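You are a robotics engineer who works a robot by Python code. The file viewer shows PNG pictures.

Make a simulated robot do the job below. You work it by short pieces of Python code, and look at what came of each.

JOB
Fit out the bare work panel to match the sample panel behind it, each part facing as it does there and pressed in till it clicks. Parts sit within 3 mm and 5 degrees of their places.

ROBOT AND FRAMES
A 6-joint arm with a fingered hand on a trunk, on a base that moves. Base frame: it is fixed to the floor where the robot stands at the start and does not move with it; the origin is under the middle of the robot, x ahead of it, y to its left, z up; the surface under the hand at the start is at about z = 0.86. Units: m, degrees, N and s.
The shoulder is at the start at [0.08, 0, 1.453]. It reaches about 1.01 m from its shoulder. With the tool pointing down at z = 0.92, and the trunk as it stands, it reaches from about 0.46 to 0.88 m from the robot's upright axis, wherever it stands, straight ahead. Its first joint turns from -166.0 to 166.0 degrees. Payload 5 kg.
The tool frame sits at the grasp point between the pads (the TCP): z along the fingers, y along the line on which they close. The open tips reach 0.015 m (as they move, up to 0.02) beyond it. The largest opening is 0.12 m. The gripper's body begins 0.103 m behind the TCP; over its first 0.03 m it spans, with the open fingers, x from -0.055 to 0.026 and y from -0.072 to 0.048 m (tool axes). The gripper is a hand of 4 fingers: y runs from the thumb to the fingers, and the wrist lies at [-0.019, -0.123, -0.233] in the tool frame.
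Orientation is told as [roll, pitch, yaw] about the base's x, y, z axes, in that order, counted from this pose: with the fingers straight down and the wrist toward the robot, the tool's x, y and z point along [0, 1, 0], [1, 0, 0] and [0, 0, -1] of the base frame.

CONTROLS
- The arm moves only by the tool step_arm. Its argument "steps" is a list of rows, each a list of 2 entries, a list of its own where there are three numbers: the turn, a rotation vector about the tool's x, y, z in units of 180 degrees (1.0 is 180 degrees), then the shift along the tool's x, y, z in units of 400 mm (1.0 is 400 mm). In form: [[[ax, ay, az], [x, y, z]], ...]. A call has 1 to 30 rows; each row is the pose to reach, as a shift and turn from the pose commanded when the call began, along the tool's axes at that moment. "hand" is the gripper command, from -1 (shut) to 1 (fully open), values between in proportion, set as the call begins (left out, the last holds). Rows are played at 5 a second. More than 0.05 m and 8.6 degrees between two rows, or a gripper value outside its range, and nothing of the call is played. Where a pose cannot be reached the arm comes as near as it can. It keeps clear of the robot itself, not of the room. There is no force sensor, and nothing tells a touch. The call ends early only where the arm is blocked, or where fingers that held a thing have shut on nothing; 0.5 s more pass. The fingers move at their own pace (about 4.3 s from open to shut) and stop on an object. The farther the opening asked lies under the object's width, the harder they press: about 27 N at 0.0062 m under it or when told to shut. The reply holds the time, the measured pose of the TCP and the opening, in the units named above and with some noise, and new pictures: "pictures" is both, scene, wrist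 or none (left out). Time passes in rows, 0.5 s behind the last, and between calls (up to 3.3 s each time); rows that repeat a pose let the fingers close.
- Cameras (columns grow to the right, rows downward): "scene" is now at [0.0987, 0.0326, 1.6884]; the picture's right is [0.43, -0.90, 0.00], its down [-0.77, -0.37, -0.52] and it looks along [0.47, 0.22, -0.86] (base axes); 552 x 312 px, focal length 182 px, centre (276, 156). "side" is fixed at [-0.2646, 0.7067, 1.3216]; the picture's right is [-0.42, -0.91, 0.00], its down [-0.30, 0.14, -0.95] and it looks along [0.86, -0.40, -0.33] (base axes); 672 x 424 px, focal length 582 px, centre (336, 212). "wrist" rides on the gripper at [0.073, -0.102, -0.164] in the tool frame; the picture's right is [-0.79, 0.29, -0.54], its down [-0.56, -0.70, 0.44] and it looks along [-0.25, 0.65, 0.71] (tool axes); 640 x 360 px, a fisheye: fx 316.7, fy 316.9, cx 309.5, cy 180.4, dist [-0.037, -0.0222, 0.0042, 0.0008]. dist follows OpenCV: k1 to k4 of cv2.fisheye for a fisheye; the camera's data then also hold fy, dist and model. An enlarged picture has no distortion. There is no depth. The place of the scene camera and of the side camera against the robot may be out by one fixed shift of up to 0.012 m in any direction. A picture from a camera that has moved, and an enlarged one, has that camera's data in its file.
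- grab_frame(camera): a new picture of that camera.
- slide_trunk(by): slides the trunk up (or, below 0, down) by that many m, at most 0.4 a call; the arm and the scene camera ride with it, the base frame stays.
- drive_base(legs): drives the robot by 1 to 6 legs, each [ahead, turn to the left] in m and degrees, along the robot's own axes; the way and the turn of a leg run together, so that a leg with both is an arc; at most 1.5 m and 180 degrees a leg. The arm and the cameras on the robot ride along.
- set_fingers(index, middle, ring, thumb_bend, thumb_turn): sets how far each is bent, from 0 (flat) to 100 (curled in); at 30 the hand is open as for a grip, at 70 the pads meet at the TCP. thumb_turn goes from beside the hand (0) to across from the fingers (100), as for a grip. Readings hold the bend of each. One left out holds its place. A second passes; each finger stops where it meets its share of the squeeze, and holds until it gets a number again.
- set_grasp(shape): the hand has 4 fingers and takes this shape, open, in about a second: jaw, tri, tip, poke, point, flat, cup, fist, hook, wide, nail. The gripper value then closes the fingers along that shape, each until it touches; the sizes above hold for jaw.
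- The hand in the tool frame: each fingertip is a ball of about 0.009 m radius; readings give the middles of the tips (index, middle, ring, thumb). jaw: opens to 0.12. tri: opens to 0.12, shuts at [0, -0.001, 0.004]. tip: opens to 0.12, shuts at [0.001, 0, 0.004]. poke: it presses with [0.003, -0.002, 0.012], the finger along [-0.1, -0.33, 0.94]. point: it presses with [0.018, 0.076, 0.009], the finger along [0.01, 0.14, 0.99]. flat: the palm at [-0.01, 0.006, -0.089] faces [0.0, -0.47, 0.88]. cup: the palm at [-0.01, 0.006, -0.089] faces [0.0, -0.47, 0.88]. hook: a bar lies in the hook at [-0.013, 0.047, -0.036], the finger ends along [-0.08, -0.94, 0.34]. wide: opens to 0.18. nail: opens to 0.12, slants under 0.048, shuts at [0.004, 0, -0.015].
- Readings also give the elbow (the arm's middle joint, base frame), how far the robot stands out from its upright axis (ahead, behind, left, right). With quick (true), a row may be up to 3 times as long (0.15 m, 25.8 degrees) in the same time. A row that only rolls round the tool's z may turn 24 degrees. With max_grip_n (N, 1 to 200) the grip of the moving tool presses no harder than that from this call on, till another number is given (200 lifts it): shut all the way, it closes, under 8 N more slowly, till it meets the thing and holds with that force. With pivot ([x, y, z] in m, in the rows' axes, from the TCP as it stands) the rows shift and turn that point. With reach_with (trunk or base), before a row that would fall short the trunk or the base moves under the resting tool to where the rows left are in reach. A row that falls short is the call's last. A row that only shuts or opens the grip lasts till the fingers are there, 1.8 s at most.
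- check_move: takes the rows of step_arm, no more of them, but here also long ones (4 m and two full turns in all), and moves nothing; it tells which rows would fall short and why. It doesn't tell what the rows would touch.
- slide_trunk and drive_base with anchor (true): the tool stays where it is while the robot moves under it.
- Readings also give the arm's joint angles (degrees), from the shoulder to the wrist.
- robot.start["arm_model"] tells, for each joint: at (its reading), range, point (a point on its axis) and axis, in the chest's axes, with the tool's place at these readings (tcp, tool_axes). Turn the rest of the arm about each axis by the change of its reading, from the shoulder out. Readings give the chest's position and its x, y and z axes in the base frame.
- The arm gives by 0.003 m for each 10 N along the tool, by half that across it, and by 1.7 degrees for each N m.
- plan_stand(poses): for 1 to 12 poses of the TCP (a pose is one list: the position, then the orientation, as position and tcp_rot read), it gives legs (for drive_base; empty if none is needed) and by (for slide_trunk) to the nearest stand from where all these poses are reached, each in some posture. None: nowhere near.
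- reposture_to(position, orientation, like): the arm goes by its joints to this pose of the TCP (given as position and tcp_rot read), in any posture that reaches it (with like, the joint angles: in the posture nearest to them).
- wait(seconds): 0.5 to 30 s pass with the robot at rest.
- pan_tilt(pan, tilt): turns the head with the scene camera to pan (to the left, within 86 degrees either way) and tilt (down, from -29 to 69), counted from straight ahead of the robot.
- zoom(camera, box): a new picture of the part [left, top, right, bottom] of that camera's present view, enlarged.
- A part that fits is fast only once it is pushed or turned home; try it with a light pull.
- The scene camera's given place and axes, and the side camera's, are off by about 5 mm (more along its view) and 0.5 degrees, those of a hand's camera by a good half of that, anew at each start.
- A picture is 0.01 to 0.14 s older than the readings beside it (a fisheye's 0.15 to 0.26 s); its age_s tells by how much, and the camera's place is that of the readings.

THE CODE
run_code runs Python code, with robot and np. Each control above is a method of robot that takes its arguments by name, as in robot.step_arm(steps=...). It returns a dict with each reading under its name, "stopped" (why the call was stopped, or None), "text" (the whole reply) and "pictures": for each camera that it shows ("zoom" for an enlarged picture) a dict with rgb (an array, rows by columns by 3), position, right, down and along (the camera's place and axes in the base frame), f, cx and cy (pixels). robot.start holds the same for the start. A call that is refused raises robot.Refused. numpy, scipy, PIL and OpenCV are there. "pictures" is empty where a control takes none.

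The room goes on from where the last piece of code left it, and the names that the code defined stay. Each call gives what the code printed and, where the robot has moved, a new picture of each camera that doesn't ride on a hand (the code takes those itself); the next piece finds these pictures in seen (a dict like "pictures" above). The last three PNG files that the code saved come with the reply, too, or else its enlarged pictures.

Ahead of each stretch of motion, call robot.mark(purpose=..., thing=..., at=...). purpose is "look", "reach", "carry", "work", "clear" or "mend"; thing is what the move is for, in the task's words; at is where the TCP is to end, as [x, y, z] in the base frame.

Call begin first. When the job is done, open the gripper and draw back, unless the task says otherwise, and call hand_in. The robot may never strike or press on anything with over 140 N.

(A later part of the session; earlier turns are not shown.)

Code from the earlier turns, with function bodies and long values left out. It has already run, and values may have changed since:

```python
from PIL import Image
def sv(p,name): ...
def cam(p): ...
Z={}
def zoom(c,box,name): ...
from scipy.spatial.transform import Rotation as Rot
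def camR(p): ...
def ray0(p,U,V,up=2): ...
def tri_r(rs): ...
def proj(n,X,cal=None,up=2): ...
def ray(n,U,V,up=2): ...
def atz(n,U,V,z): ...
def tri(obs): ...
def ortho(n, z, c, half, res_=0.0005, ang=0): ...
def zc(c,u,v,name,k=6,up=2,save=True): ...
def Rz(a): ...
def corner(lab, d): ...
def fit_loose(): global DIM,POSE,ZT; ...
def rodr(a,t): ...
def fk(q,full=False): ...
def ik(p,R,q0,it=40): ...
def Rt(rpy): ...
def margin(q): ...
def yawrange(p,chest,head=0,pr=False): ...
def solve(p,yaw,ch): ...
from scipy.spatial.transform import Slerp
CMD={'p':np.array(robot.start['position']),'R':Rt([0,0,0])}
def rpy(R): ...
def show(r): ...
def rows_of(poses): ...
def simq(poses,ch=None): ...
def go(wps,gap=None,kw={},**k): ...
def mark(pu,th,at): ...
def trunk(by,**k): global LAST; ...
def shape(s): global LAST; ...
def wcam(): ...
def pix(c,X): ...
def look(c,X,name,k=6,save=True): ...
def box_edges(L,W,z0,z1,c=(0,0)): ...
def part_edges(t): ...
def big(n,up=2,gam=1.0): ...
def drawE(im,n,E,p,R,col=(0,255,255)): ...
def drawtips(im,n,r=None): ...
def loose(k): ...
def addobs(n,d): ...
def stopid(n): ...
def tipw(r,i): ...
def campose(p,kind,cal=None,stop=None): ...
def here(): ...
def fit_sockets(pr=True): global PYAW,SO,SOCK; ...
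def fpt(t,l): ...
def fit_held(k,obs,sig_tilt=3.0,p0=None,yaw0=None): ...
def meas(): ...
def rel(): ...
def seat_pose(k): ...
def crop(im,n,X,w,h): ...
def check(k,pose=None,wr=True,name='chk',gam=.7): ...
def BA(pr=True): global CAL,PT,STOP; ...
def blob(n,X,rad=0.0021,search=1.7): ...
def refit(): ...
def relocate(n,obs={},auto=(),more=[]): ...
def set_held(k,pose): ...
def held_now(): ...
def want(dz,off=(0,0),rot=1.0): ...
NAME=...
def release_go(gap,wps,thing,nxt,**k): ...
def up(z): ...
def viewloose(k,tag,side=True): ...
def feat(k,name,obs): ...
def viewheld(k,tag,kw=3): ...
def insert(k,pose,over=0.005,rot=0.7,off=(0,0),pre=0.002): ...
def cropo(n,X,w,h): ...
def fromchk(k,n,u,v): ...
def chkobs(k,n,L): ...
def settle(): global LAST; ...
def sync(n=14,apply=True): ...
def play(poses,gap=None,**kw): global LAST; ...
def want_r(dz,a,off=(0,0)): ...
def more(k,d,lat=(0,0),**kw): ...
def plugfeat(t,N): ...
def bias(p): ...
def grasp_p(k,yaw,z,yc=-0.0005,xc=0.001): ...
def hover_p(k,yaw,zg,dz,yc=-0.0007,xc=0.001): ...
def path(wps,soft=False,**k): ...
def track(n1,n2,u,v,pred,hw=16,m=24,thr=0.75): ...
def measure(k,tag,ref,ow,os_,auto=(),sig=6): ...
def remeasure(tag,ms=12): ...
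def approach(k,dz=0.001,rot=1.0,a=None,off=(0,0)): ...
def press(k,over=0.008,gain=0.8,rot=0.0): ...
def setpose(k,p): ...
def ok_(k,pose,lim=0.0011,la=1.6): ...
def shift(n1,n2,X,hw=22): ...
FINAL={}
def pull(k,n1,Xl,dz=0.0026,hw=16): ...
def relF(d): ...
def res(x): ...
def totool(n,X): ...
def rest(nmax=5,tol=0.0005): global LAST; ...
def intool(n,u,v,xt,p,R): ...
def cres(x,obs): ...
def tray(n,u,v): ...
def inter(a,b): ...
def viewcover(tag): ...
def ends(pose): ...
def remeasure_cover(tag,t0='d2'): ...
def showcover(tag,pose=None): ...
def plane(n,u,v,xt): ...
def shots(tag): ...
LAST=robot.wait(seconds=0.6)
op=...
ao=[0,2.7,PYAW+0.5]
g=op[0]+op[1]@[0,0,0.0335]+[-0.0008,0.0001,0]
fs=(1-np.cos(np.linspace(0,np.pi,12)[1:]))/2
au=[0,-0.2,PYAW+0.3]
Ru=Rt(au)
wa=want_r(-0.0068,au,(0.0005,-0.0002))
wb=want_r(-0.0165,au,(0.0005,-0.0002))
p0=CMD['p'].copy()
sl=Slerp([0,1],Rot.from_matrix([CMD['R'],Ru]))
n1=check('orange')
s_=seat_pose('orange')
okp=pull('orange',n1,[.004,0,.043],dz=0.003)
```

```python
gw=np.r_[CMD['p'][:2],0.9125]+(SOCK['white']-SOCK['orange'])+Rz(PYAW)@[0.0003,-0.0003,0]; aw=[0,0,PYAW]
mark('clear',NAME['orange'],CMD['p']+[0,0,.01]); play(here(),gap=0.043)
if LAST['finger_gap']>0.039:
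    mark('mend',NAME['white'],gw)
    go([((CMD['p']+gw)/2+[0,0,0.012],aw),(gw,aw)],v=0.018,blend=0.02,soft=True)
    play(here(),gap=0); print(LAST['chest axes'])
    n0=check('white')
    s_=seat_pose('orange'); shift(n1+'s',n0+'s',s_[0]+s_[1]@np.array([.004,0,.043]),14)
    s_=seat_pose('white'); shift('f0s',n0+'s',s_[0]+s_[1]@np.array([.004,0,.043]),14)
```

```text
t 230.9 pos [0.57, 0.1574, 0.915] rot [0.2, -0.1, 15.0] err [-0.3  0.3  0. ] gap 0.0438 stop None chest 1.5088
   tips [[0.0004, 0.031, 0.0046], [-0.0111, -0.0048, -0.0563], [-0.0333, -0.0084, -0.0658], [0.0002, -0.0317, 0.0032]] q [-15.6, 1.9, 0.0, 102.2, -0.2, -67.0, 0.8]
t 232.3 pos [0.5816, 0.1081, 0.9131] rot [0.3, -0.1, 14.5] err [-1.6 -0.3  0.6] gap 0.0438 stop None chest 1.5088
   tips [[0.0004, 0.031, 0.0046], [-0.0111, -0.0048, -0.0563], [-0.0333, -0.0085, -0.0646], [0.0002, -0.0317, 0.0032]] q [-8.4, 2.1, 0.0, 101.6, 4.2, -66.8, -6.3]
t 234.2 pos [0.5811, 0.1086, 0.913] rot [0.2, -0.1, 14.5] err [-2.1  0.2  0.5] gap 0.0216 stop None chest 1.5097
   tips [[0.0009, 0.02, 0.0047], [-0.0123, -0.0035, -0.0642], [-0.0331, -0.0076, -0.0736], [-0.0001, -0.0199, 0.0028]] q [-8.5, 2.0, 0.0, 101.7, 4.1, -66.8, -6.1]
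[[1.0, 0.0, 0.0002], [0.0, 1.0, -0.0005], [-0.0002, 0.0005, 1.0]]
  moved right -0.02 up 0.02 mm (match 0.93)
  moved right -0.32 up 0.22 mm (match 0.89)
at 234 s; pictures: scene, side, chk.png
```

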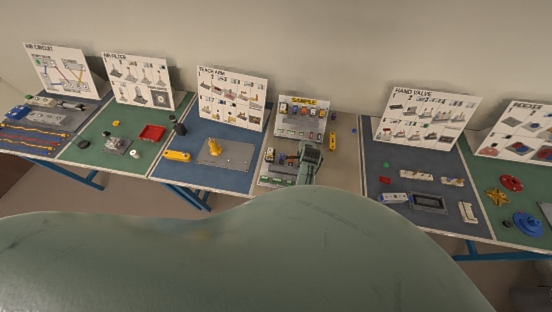

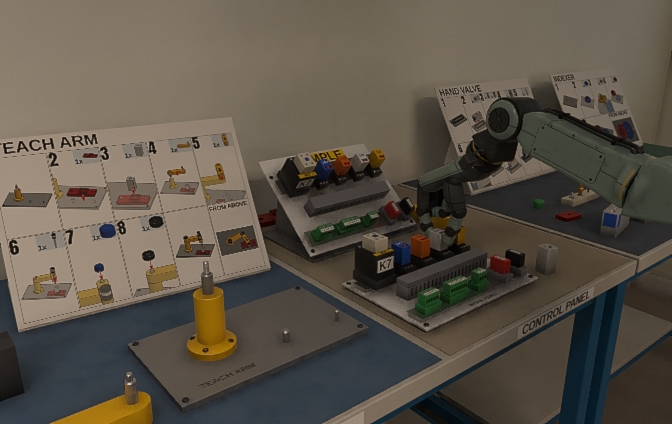

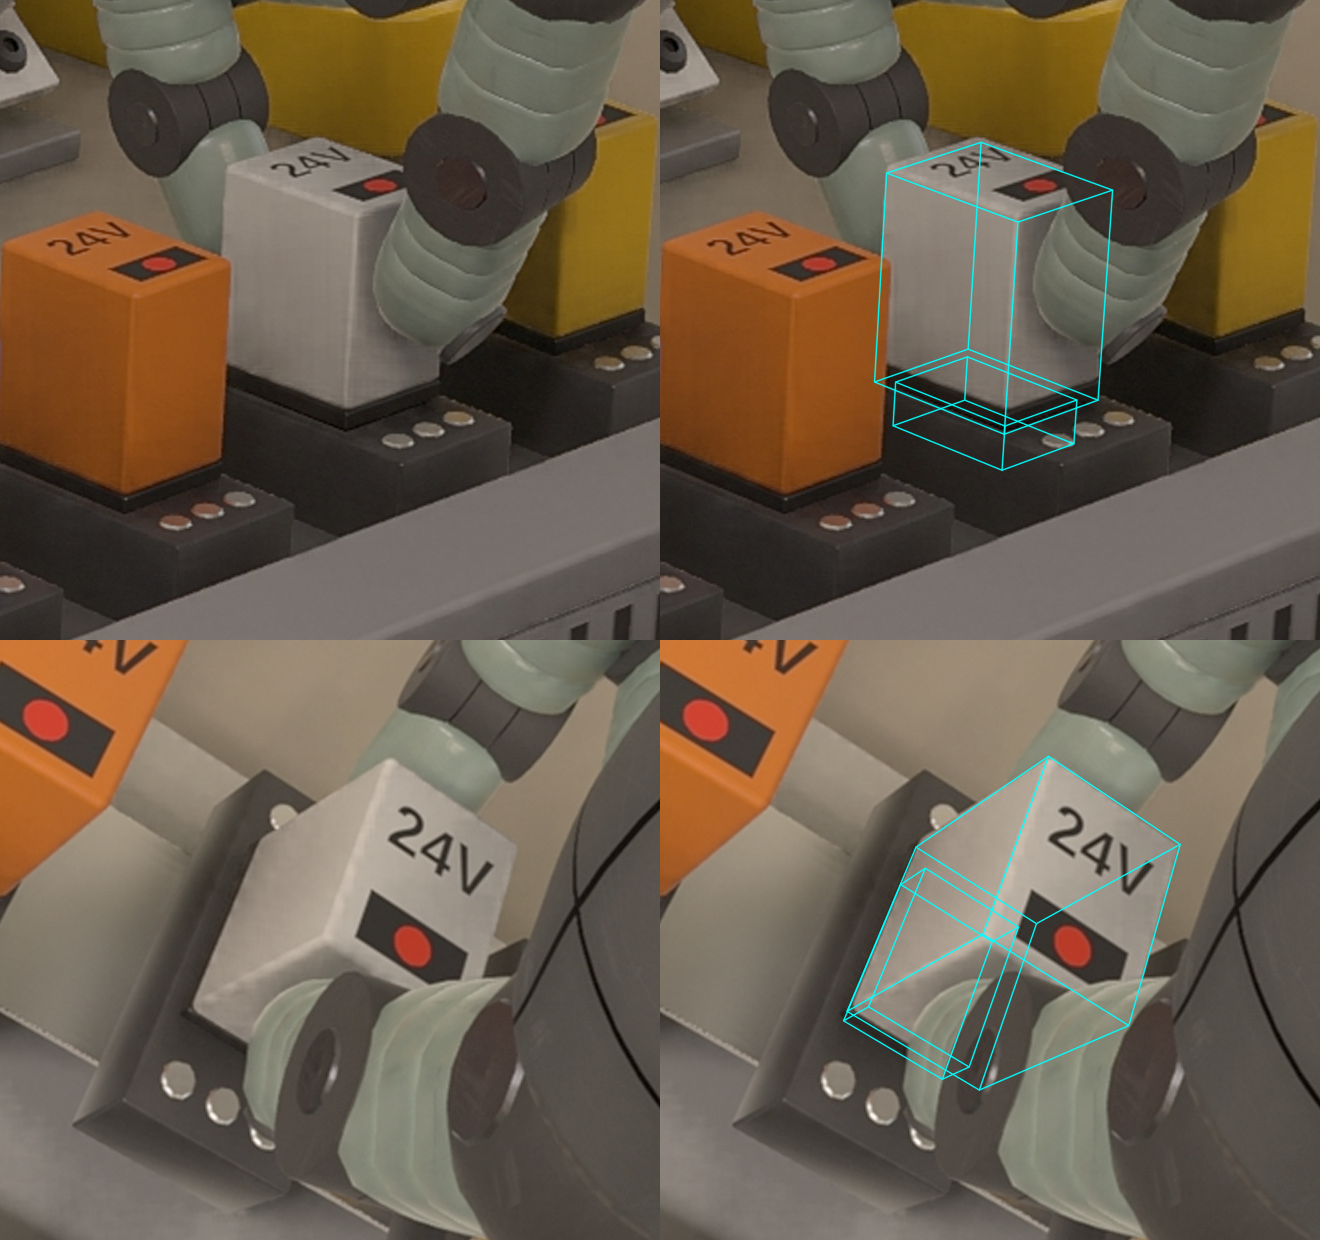

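```python
s_=seat_pose('white'); set_held('white',(s_[0]+[0,0,0.0009],s_[1])); nw0=FINAL['white'][0]
p0=CMD['p'].copy(); t=p0+Rz(PYAW)@[-0.0004,0.0004,-0.0102]
mark('mend',NAME['white'],t)
play([(p0+(t-p0)*f,CMD['R']) for f in(0.1,0.3,0.55,0.8,1)]); print(LAST['chest axes'])
n1=check('white')
for Xl in([.004,0,.043],fpt('relay','tBL'),fpt('relay','gFL')): shift(nw0+'s',n1+'s',s_[0]+s_[1]@np.array(Xl),12)
```

```text
t 235.4 pos [0.5827, 0.1096, 0.9119] rot [0.3, -0.6, 14.5] err [-0.   0.9  9.6] gap 0.0221 stop None chest 1.509
   tips [[0.0006, 0.0194, 0.0035], [-0.0108, -0.0026, -0.069], [-0.0336, -0.0058, -0.077], [0.0002, -0.021, 0.0035]] q [-8.5, 2.0, 0.0, 101.1, 4.2, -65.8, -6.2]
[[1.0, 0.0, 0.0019], [0.0, 1.0, 0.0003], [-0.0019, -0.0003, 1.0]]
  moved right 0.08 up -0.08 mm (match 0.97)
  moved right -1.59 up 0.50 mm (match 0.82)
  moved right 0.17 up -0.08 mm (match 0.99)
at 235 s; pictures: scene, side, chk.png
```

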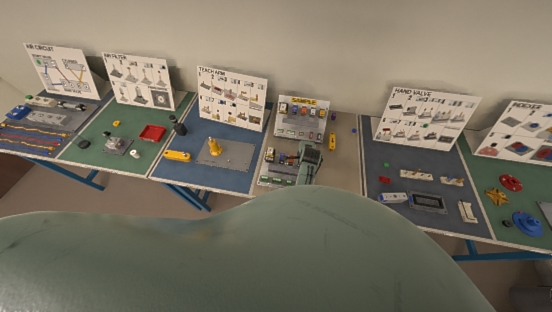

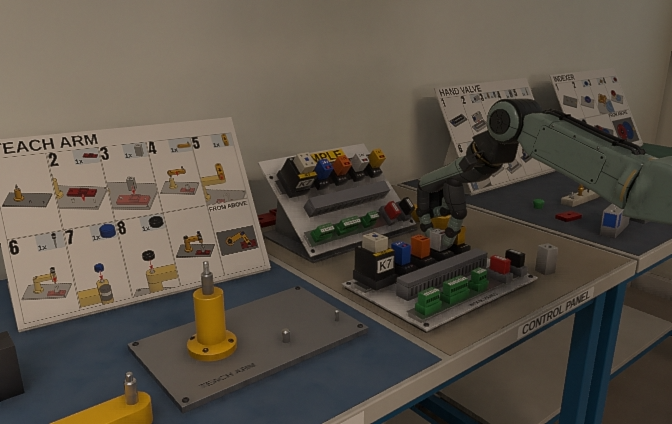

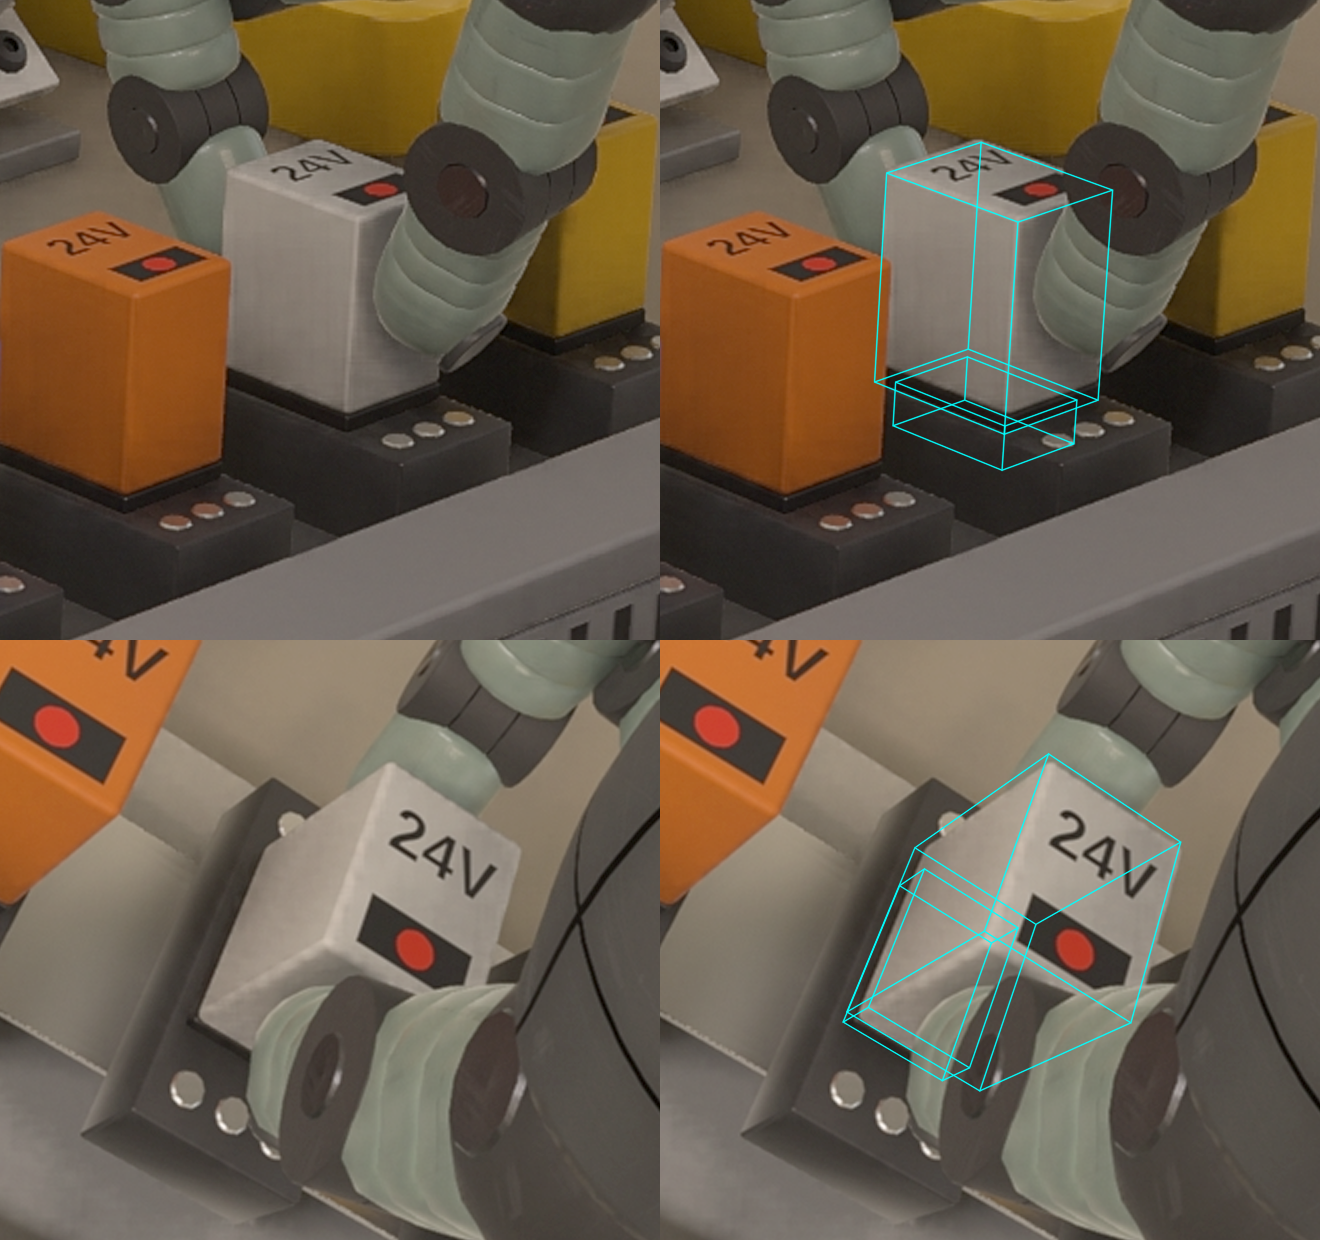

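```python
okp=pull('white',n1,[.004,0,.043],dz=0.0026); print(okp, LAST['chest axes'])
```

```text
t 236.6 pos [0.5831, 0.1095, 0.9141] rot [0.3, -0.2, 14.4] err [ 0.4  0.8 -0.1] gap 0.0219 stop None chest 1.5093
   tips [[0.0008, 0.0186, 0.0047], [-0.0108, -0.0026, -0.069], [-0.0336, -0.0058, -0.077], [0.0002, -0.021, 0.0035]] q [-8.6, 2.0, 0.0, 101.7, 4.0, -66.8, -6.1]
chest tilt [1.0, 0.0, -0.0003]
  moved right 0.00 up -0.00 mm (match 1.00)
True [[1.0, 0.0, -0.0003], [0.0, 1.0, -0.0001], [0.0003, 0.0001, 1.0]]
at 237 s; pictures: scene, side, chk.png
```

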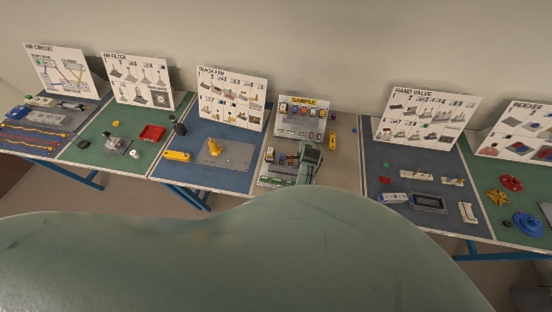

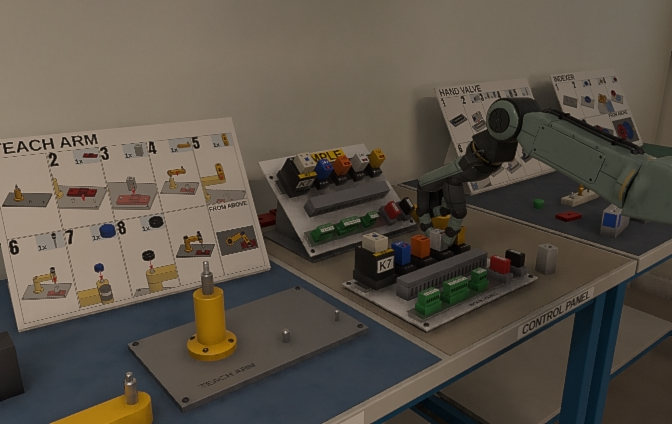

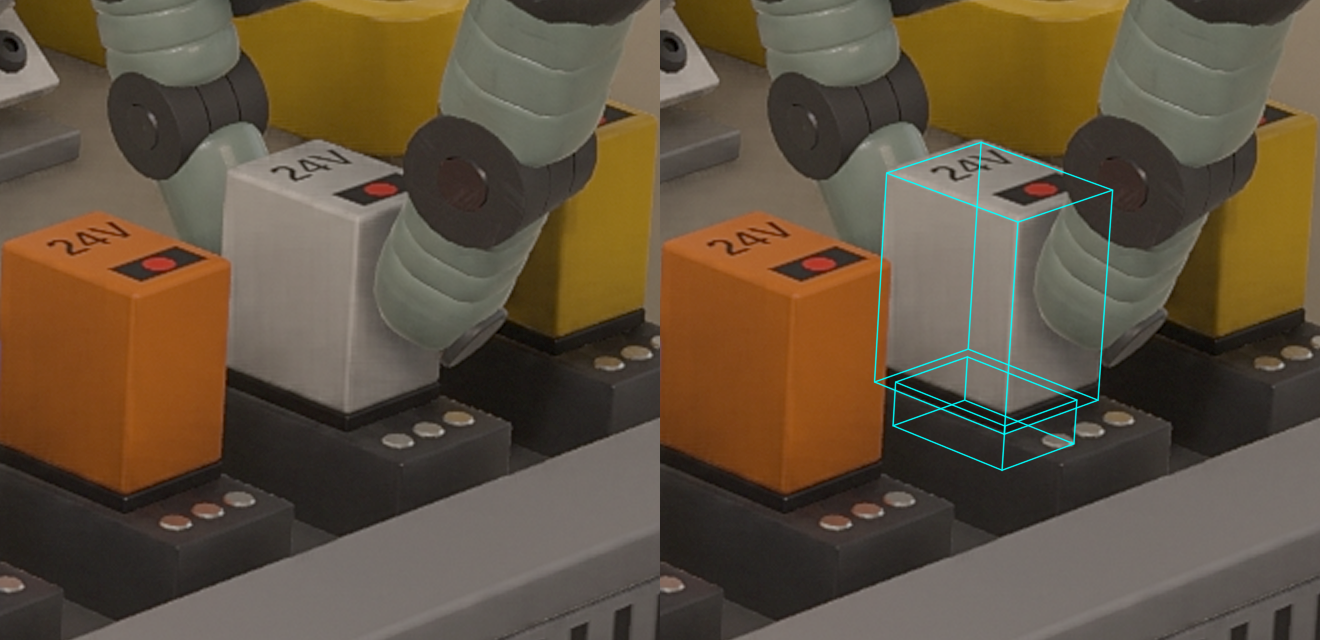

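```python
okp=pull('white',n1,[.004,0,.043],dz=0.0034); print(okp, LAST['chest axes'])
if okp:
    pe=np.r_[0.56,0.02,1.05]
    mark('clear',NAME['white'],pe); play(here(),gap=0.045)
    if LAST['finger_gap']>0.04:
        go([up(0.97),(pe,5)],gap=0.09,blend=0.03,v=0.035)
        Xc=SOCK['cover']+[0,0,0.01]
        look('side',Xc,'z0s',k=3,save=False); Image.fromarray(big('z0s',gam=.65)).save('z0s.png')
        look('side',np.r_[0.79,0.22,0.95],'z1s',k=3,save=False); Image.fromarray(big('z1s',gam=.65)).save('z1s.png')
        look('wrist',Xc+[0.1,0.05,0],'z0w',k=1.8,save=False); Image.fromarray(big('z0w',gam=.8)).save('z0w.png')
```

```text
t 237.5 pos [0.5824, 0.1104, 0.9148] rot [0.1, 0.0, 14.3] err [-0.3  1.7 -0.2] gap 0.0212 stop None chest 1.5085
   tips [[0.0049, 0.0185, 0.0046], [-0.0108, -0.0026, -0.069], [-0.0331, -0.0049, -0.077], [-0.0024, -0.0208, 0.0035]] q [-8.6, 2.0, 0.0, 101.8, 3.9, -66.8, -5.9]
chest tilt [1.0, 0.0007, 0.0]
  moved right -0.75 up 0.67 mm (match 0.93)
False [[1.0, 0.0007, 0.0], [-0.0007, 1.0, -0.0015], [0.0, 0.0015, 1.0]]
at 237 s; pictures: scene, side, chk.png
```

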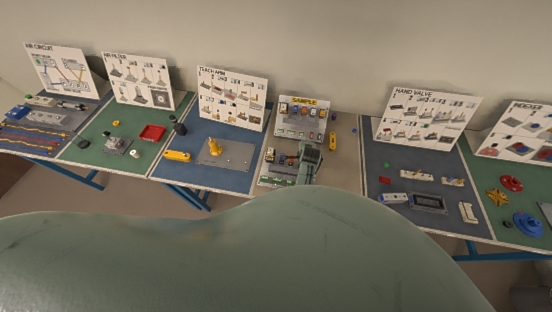

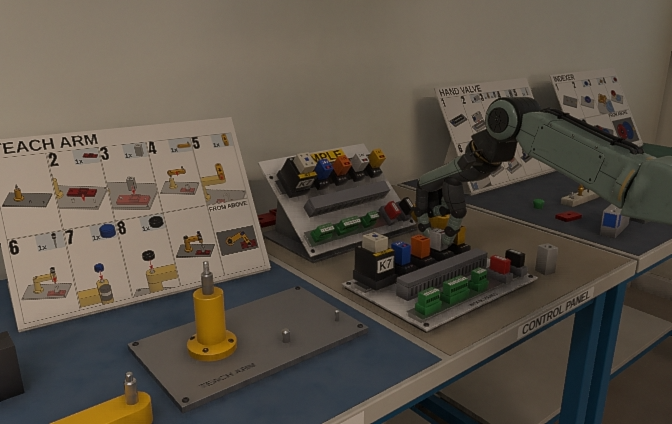

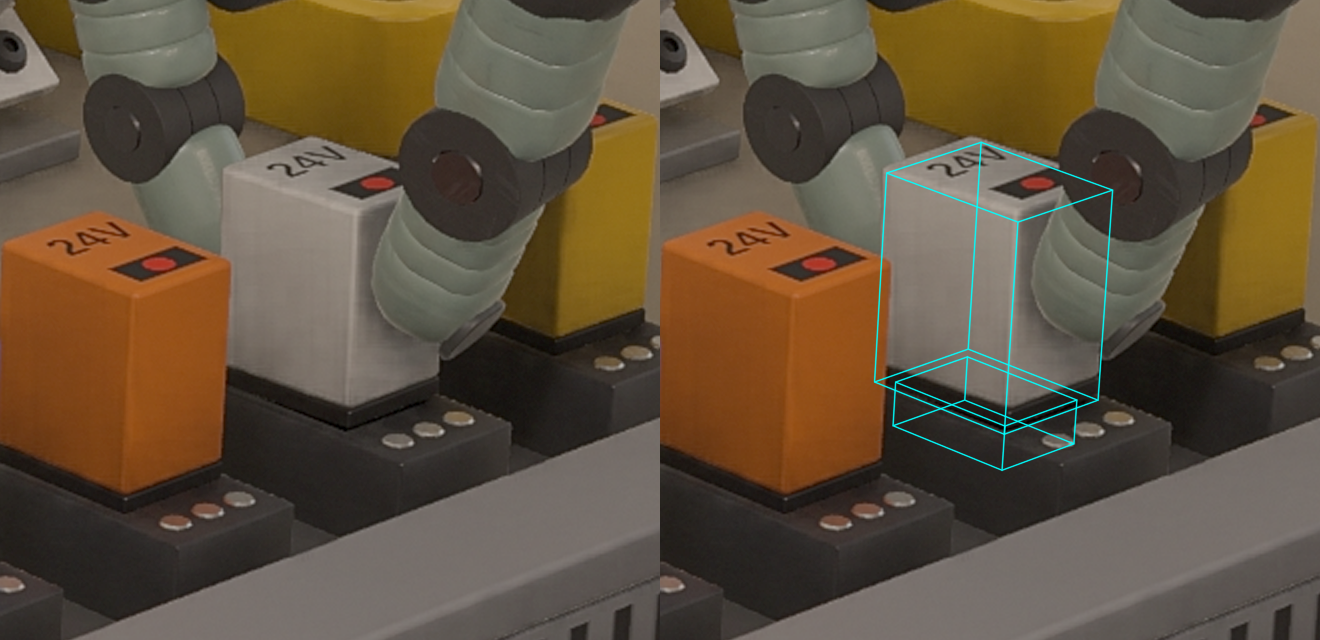

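```python
t=CMD['p']+[0,0,0.010]
mark('mend',NAME['white'],t)
go([(t,rpy(CMD['R']))],v=0.005,kw=dict(max_grip_n=20))
print(rest(6),LAST['chest axes']); viewheld('white','g0')
```

```text
t 239.5 pos [0.5827, 0.1089, 0.9256] rot [0.2, 0.0, 14.4] err [-0.   0.2  0.6] gap 0.0215 stop None chest 1.5082
   tips [[0.0023, 0.02, 0.0052], [-0.0108, -0.0026, -0.069], [-0.0331, -0.0049, -0.077], [0.003, -0.0211, 0.0036]] q [-8.6, 2.1, 0.0, 103.5, 4.0, -68.7, -6.0]
t 240.2 pos [0.5825, 0.1088, 0.9256] rot [0.3, -0.2, 14.4] err [-0.2  0.1  0.6] gap 0.0215 stop None chest 1.5082
   tips [[0.0023, 0.02, 0.0052], [-0.0108, -0.0026, -0.069], [-0.0331, -0.0049, -0.077], [0.003, -0.0211, 0.0036]] q [-8.6, 2.1, 0.0, 103.5, 4.0, -68.7, -6.0]
True [[1.0, 0.0, -0.0001], [0.0, 1.0, 0.0], [0.0001, 0.0, 1.0]]
at 240 s; pictures: scene, side, g0w.png, g0s.png
```

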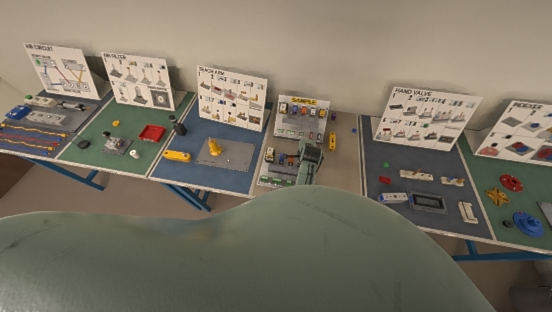

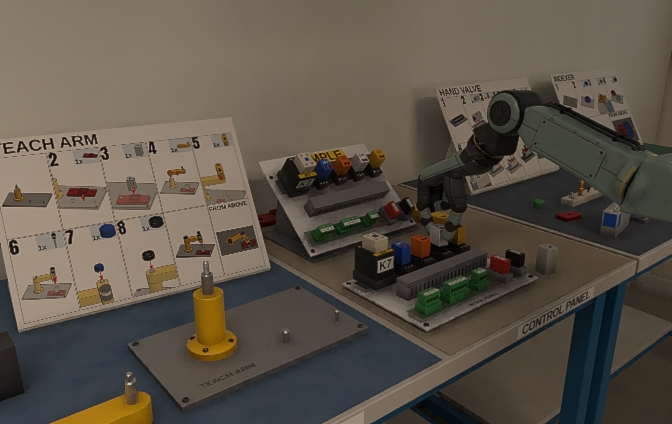

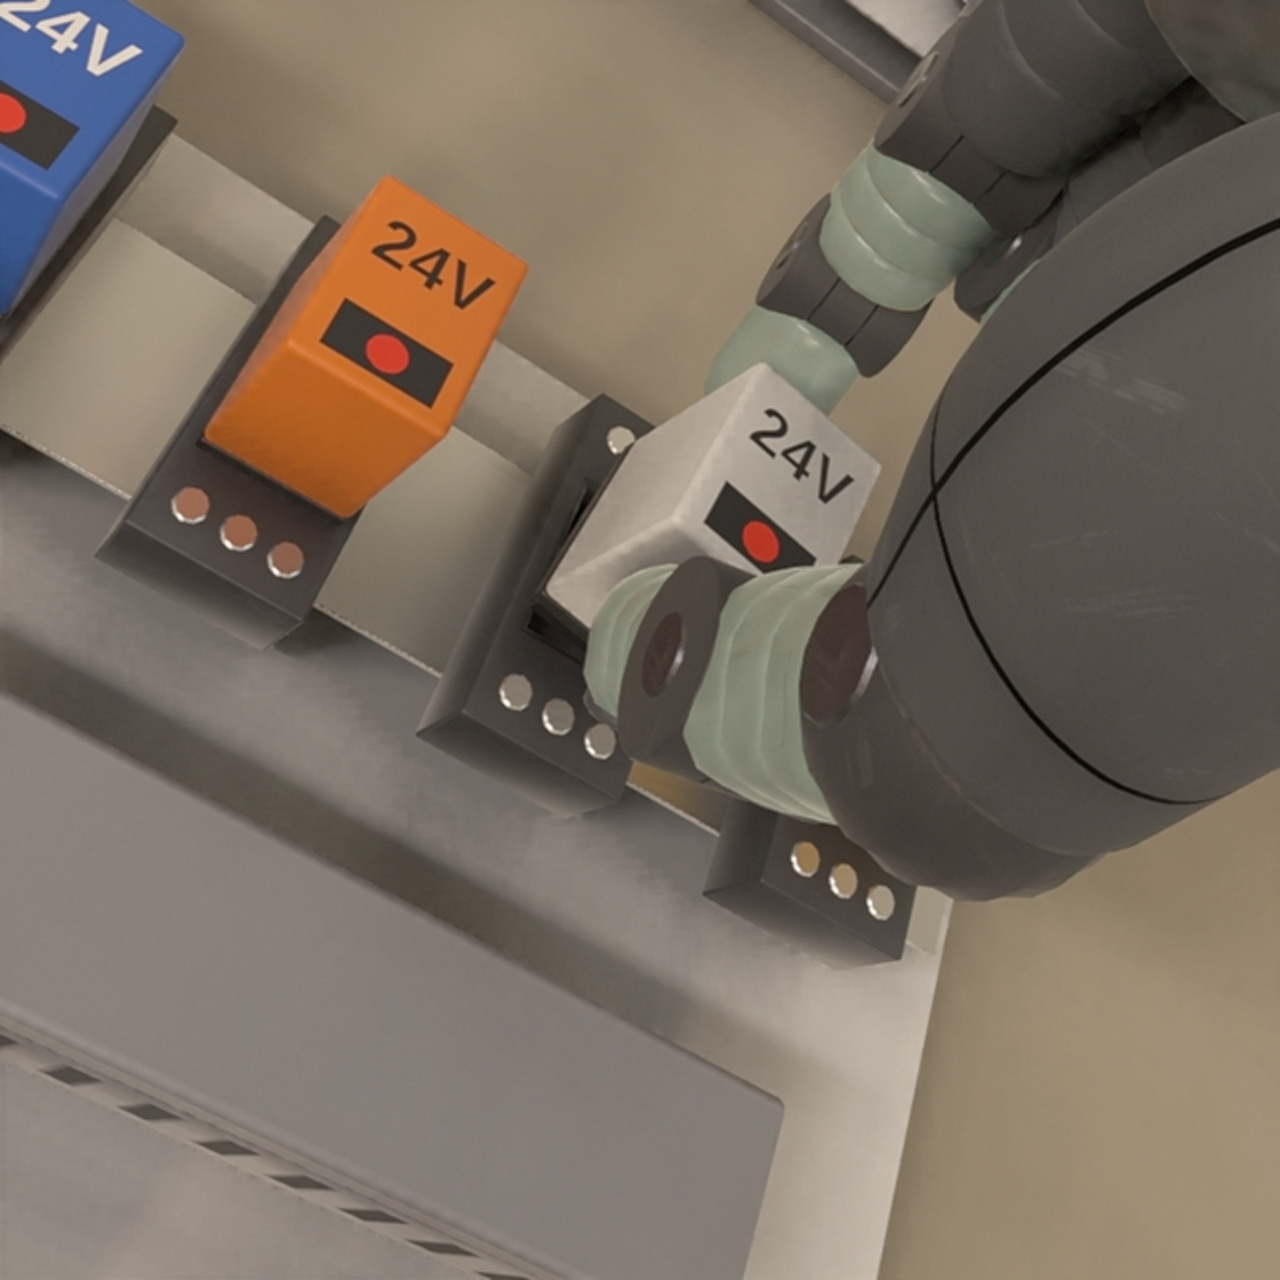

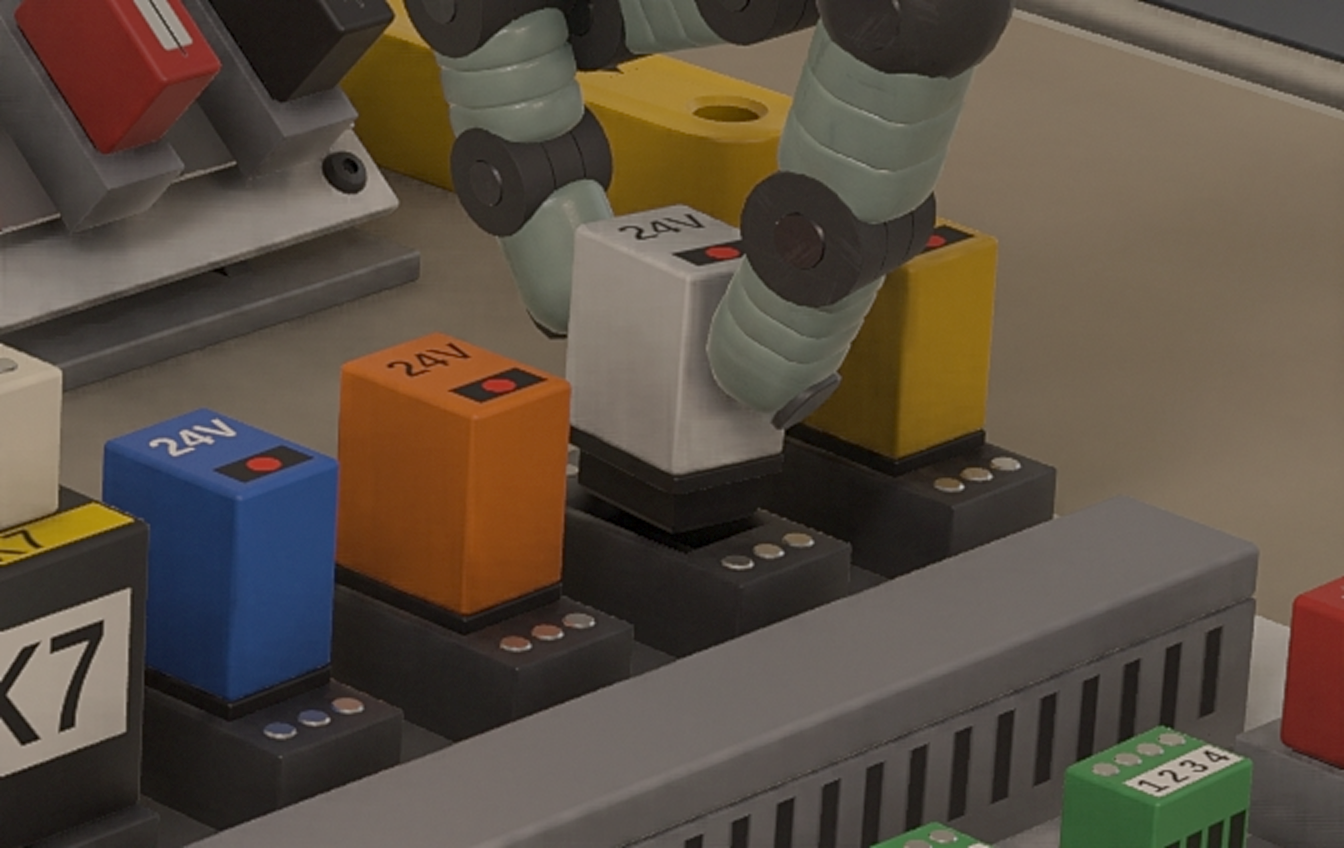

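```python
ref={'s2f':(238,532),'s3f':(557,716),'s4f':(843,880)}
ow={'led':(761,541),'rBL':(726,483),'rBR':(816,559),'rFL':(703,521),'tBL':(762,360),'tBR':(883,465),'gBL':(631,443),'gFL':(543,591),'tFL':(676,520)}
os_={'led':(721,253),'tBL':(577,226),'tBR':(682,203),'rFL':(698,268),'rBL':(672,253),'gFL':(675,480),'gFR':(785,454),'tFL':(690,279),'fFL':(675,533),'fBL':(579,483)}
gp=measure('white','g0',ref,ow,os_)
if ok_('white',gp,0.005,12):
    w=want(0.0012,(0,0),0.95); mark('mend',NAME['white'],w[0]); print(w)
    go([(w[0],w[1])],w=3.5,soft=True); settle(); gp=remeasure('g1')
```

```text
reloc g0w ['s2f', 's3f', 's4f'] [ 0.52 -0.13  2.22] [ 0.   0.5  0.7 -0.  -0.7 -0.5]
white foot vs socket (back,left,up) mm [-0.73  0.58  2.9 ] rot [ 1.03  0.35 -7.83] sd [0.19 0.21 0.13 0.26 0.24 0.28]
   res [ 0  0  0  0  0  0  1  2 -1  0  0  1  3 -2  0  2 -3 -1  1  0 -2  1  1  1  1 -1 -1  1  1 -1 -1  0 -1 -1 -1 -2  0  1]
(array([0.5832, 0.1088, 0.9233]), array([-0.9942, -0.2686, 21.8621]))
t 242.2 pos [0.5815, 0.1081, 0.9243] rot [-1.1, -0.2, 21.7] err [-1.7 -0.7  1. ] gap 0.0221 stop None chest 1.5082
   tips [[0.0023, 0.02, 0.0052], [-0.0108, -0.0026, -0.069], [-0.0331, -0.0049, -0.077], [-0.0005, -0.0206, 0.0034]] q [-7.1, 2.7, 0.0, 102.7, 8.5, -69.1, -15.3]
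t 242.7 pos [0.5815, 0.108, 0.9243] rot [-1.1, -0.2, 21.7] err [-1.7 -0.8  1. ] gap 0.022 stop None chest 1.5082
   tips [[0.0023, 0.02, 0.0052], [-0.0108, -0.0026, -0.069], [-0.0331, -0.0049, -0.077], [0.0019, -0.0207, 0.0023]] q [-7.1, 2.7, 0.0, 102.7, 8.5, -69.1, -15.3]
reloc g1w ['s2f', 's3f', 's4f'] [0.93 1.06 1.37] [-0.2  0.9  0.7 -0.  -0.2 -0.8]
['w:tBL', 'w:tBR', 's:tBR', 's:rFL', 's:tFL']
white foot vs socket (back,left,up) mm [ 0.97 -0.86  2.77] rot [-0.15 -0.94  2.94] sd [0.63 1.   0.32 1.16 1.01 0.93]
   res [ 0  0  0  3 -3 -1  3  0 -2  0]
at 243 s; pictures: scene, side, chk.png
```

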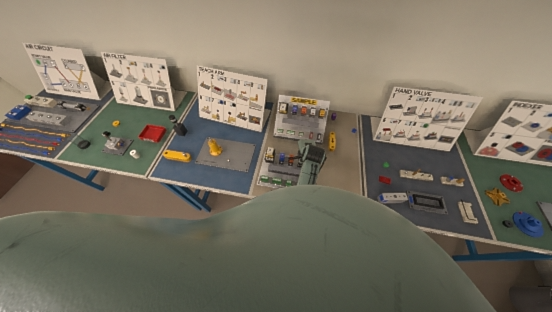

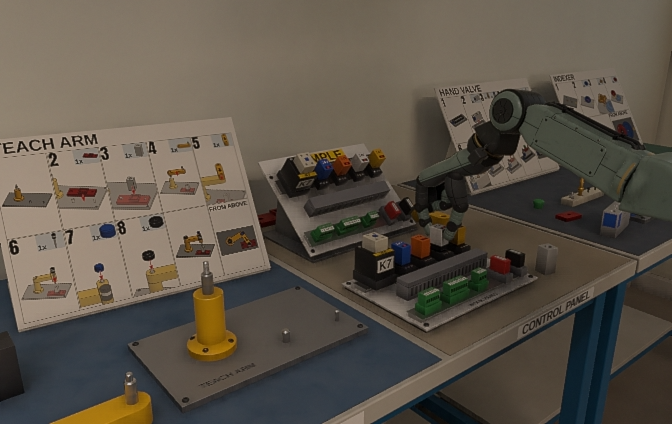

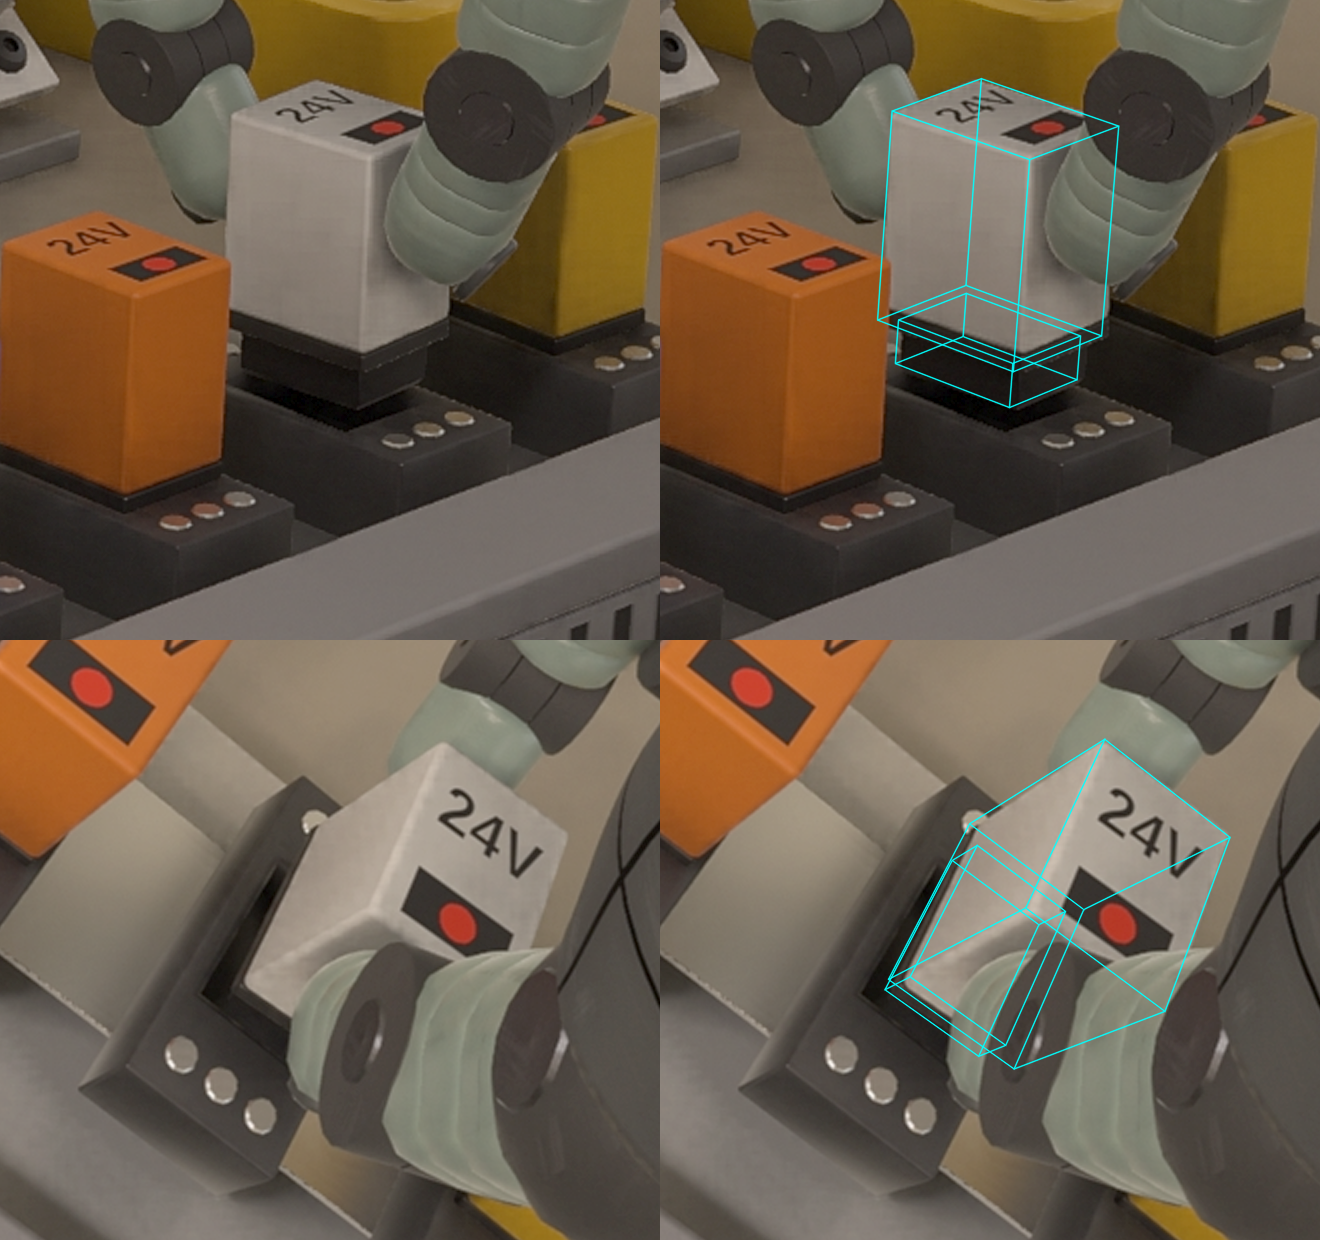

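```python
def steady(k,nmax=6,dt=0.8,need=2):
    global LAST
    Xk=SOCK[k]+[0,0,.015]; look('side',Xk,'_a',save=False); c=0
    for i in range(nmax):
        LAST=robot.wait(seconds=dt); look('side',Xk,'_b',save=False); p,R=held_now(); u,v=proj('_a',p+R@[0,0,.043])[0]
        q=track('_a','_b',u,v,(0,0),hw=22,m=16,thr=0.6); d=9 if q is None else np.hypot(q[0]-u,q[1]-v)
        print(round(LAST['t'],1),round(d,2),LAST['fingertips'][0],LAST['fingertips'][3]); Z['_a']=Z['_b']
        c=c+1 if d<0.7 else 0
        if c>=need: return True
    return False
print(steady('white')); viewheld('white','g2')
```

```text
243.5 0.1 [0.0023, 0.02, 0.0052] [0.0019, -0.0207, 0.0023]
244.3 0.06 [0.0023, 0.02, 0.0052] [0.0019, -0.0207, 0.0023]
True
at 244 s; pictures: scene, side, g2w.png, g2s.png
```

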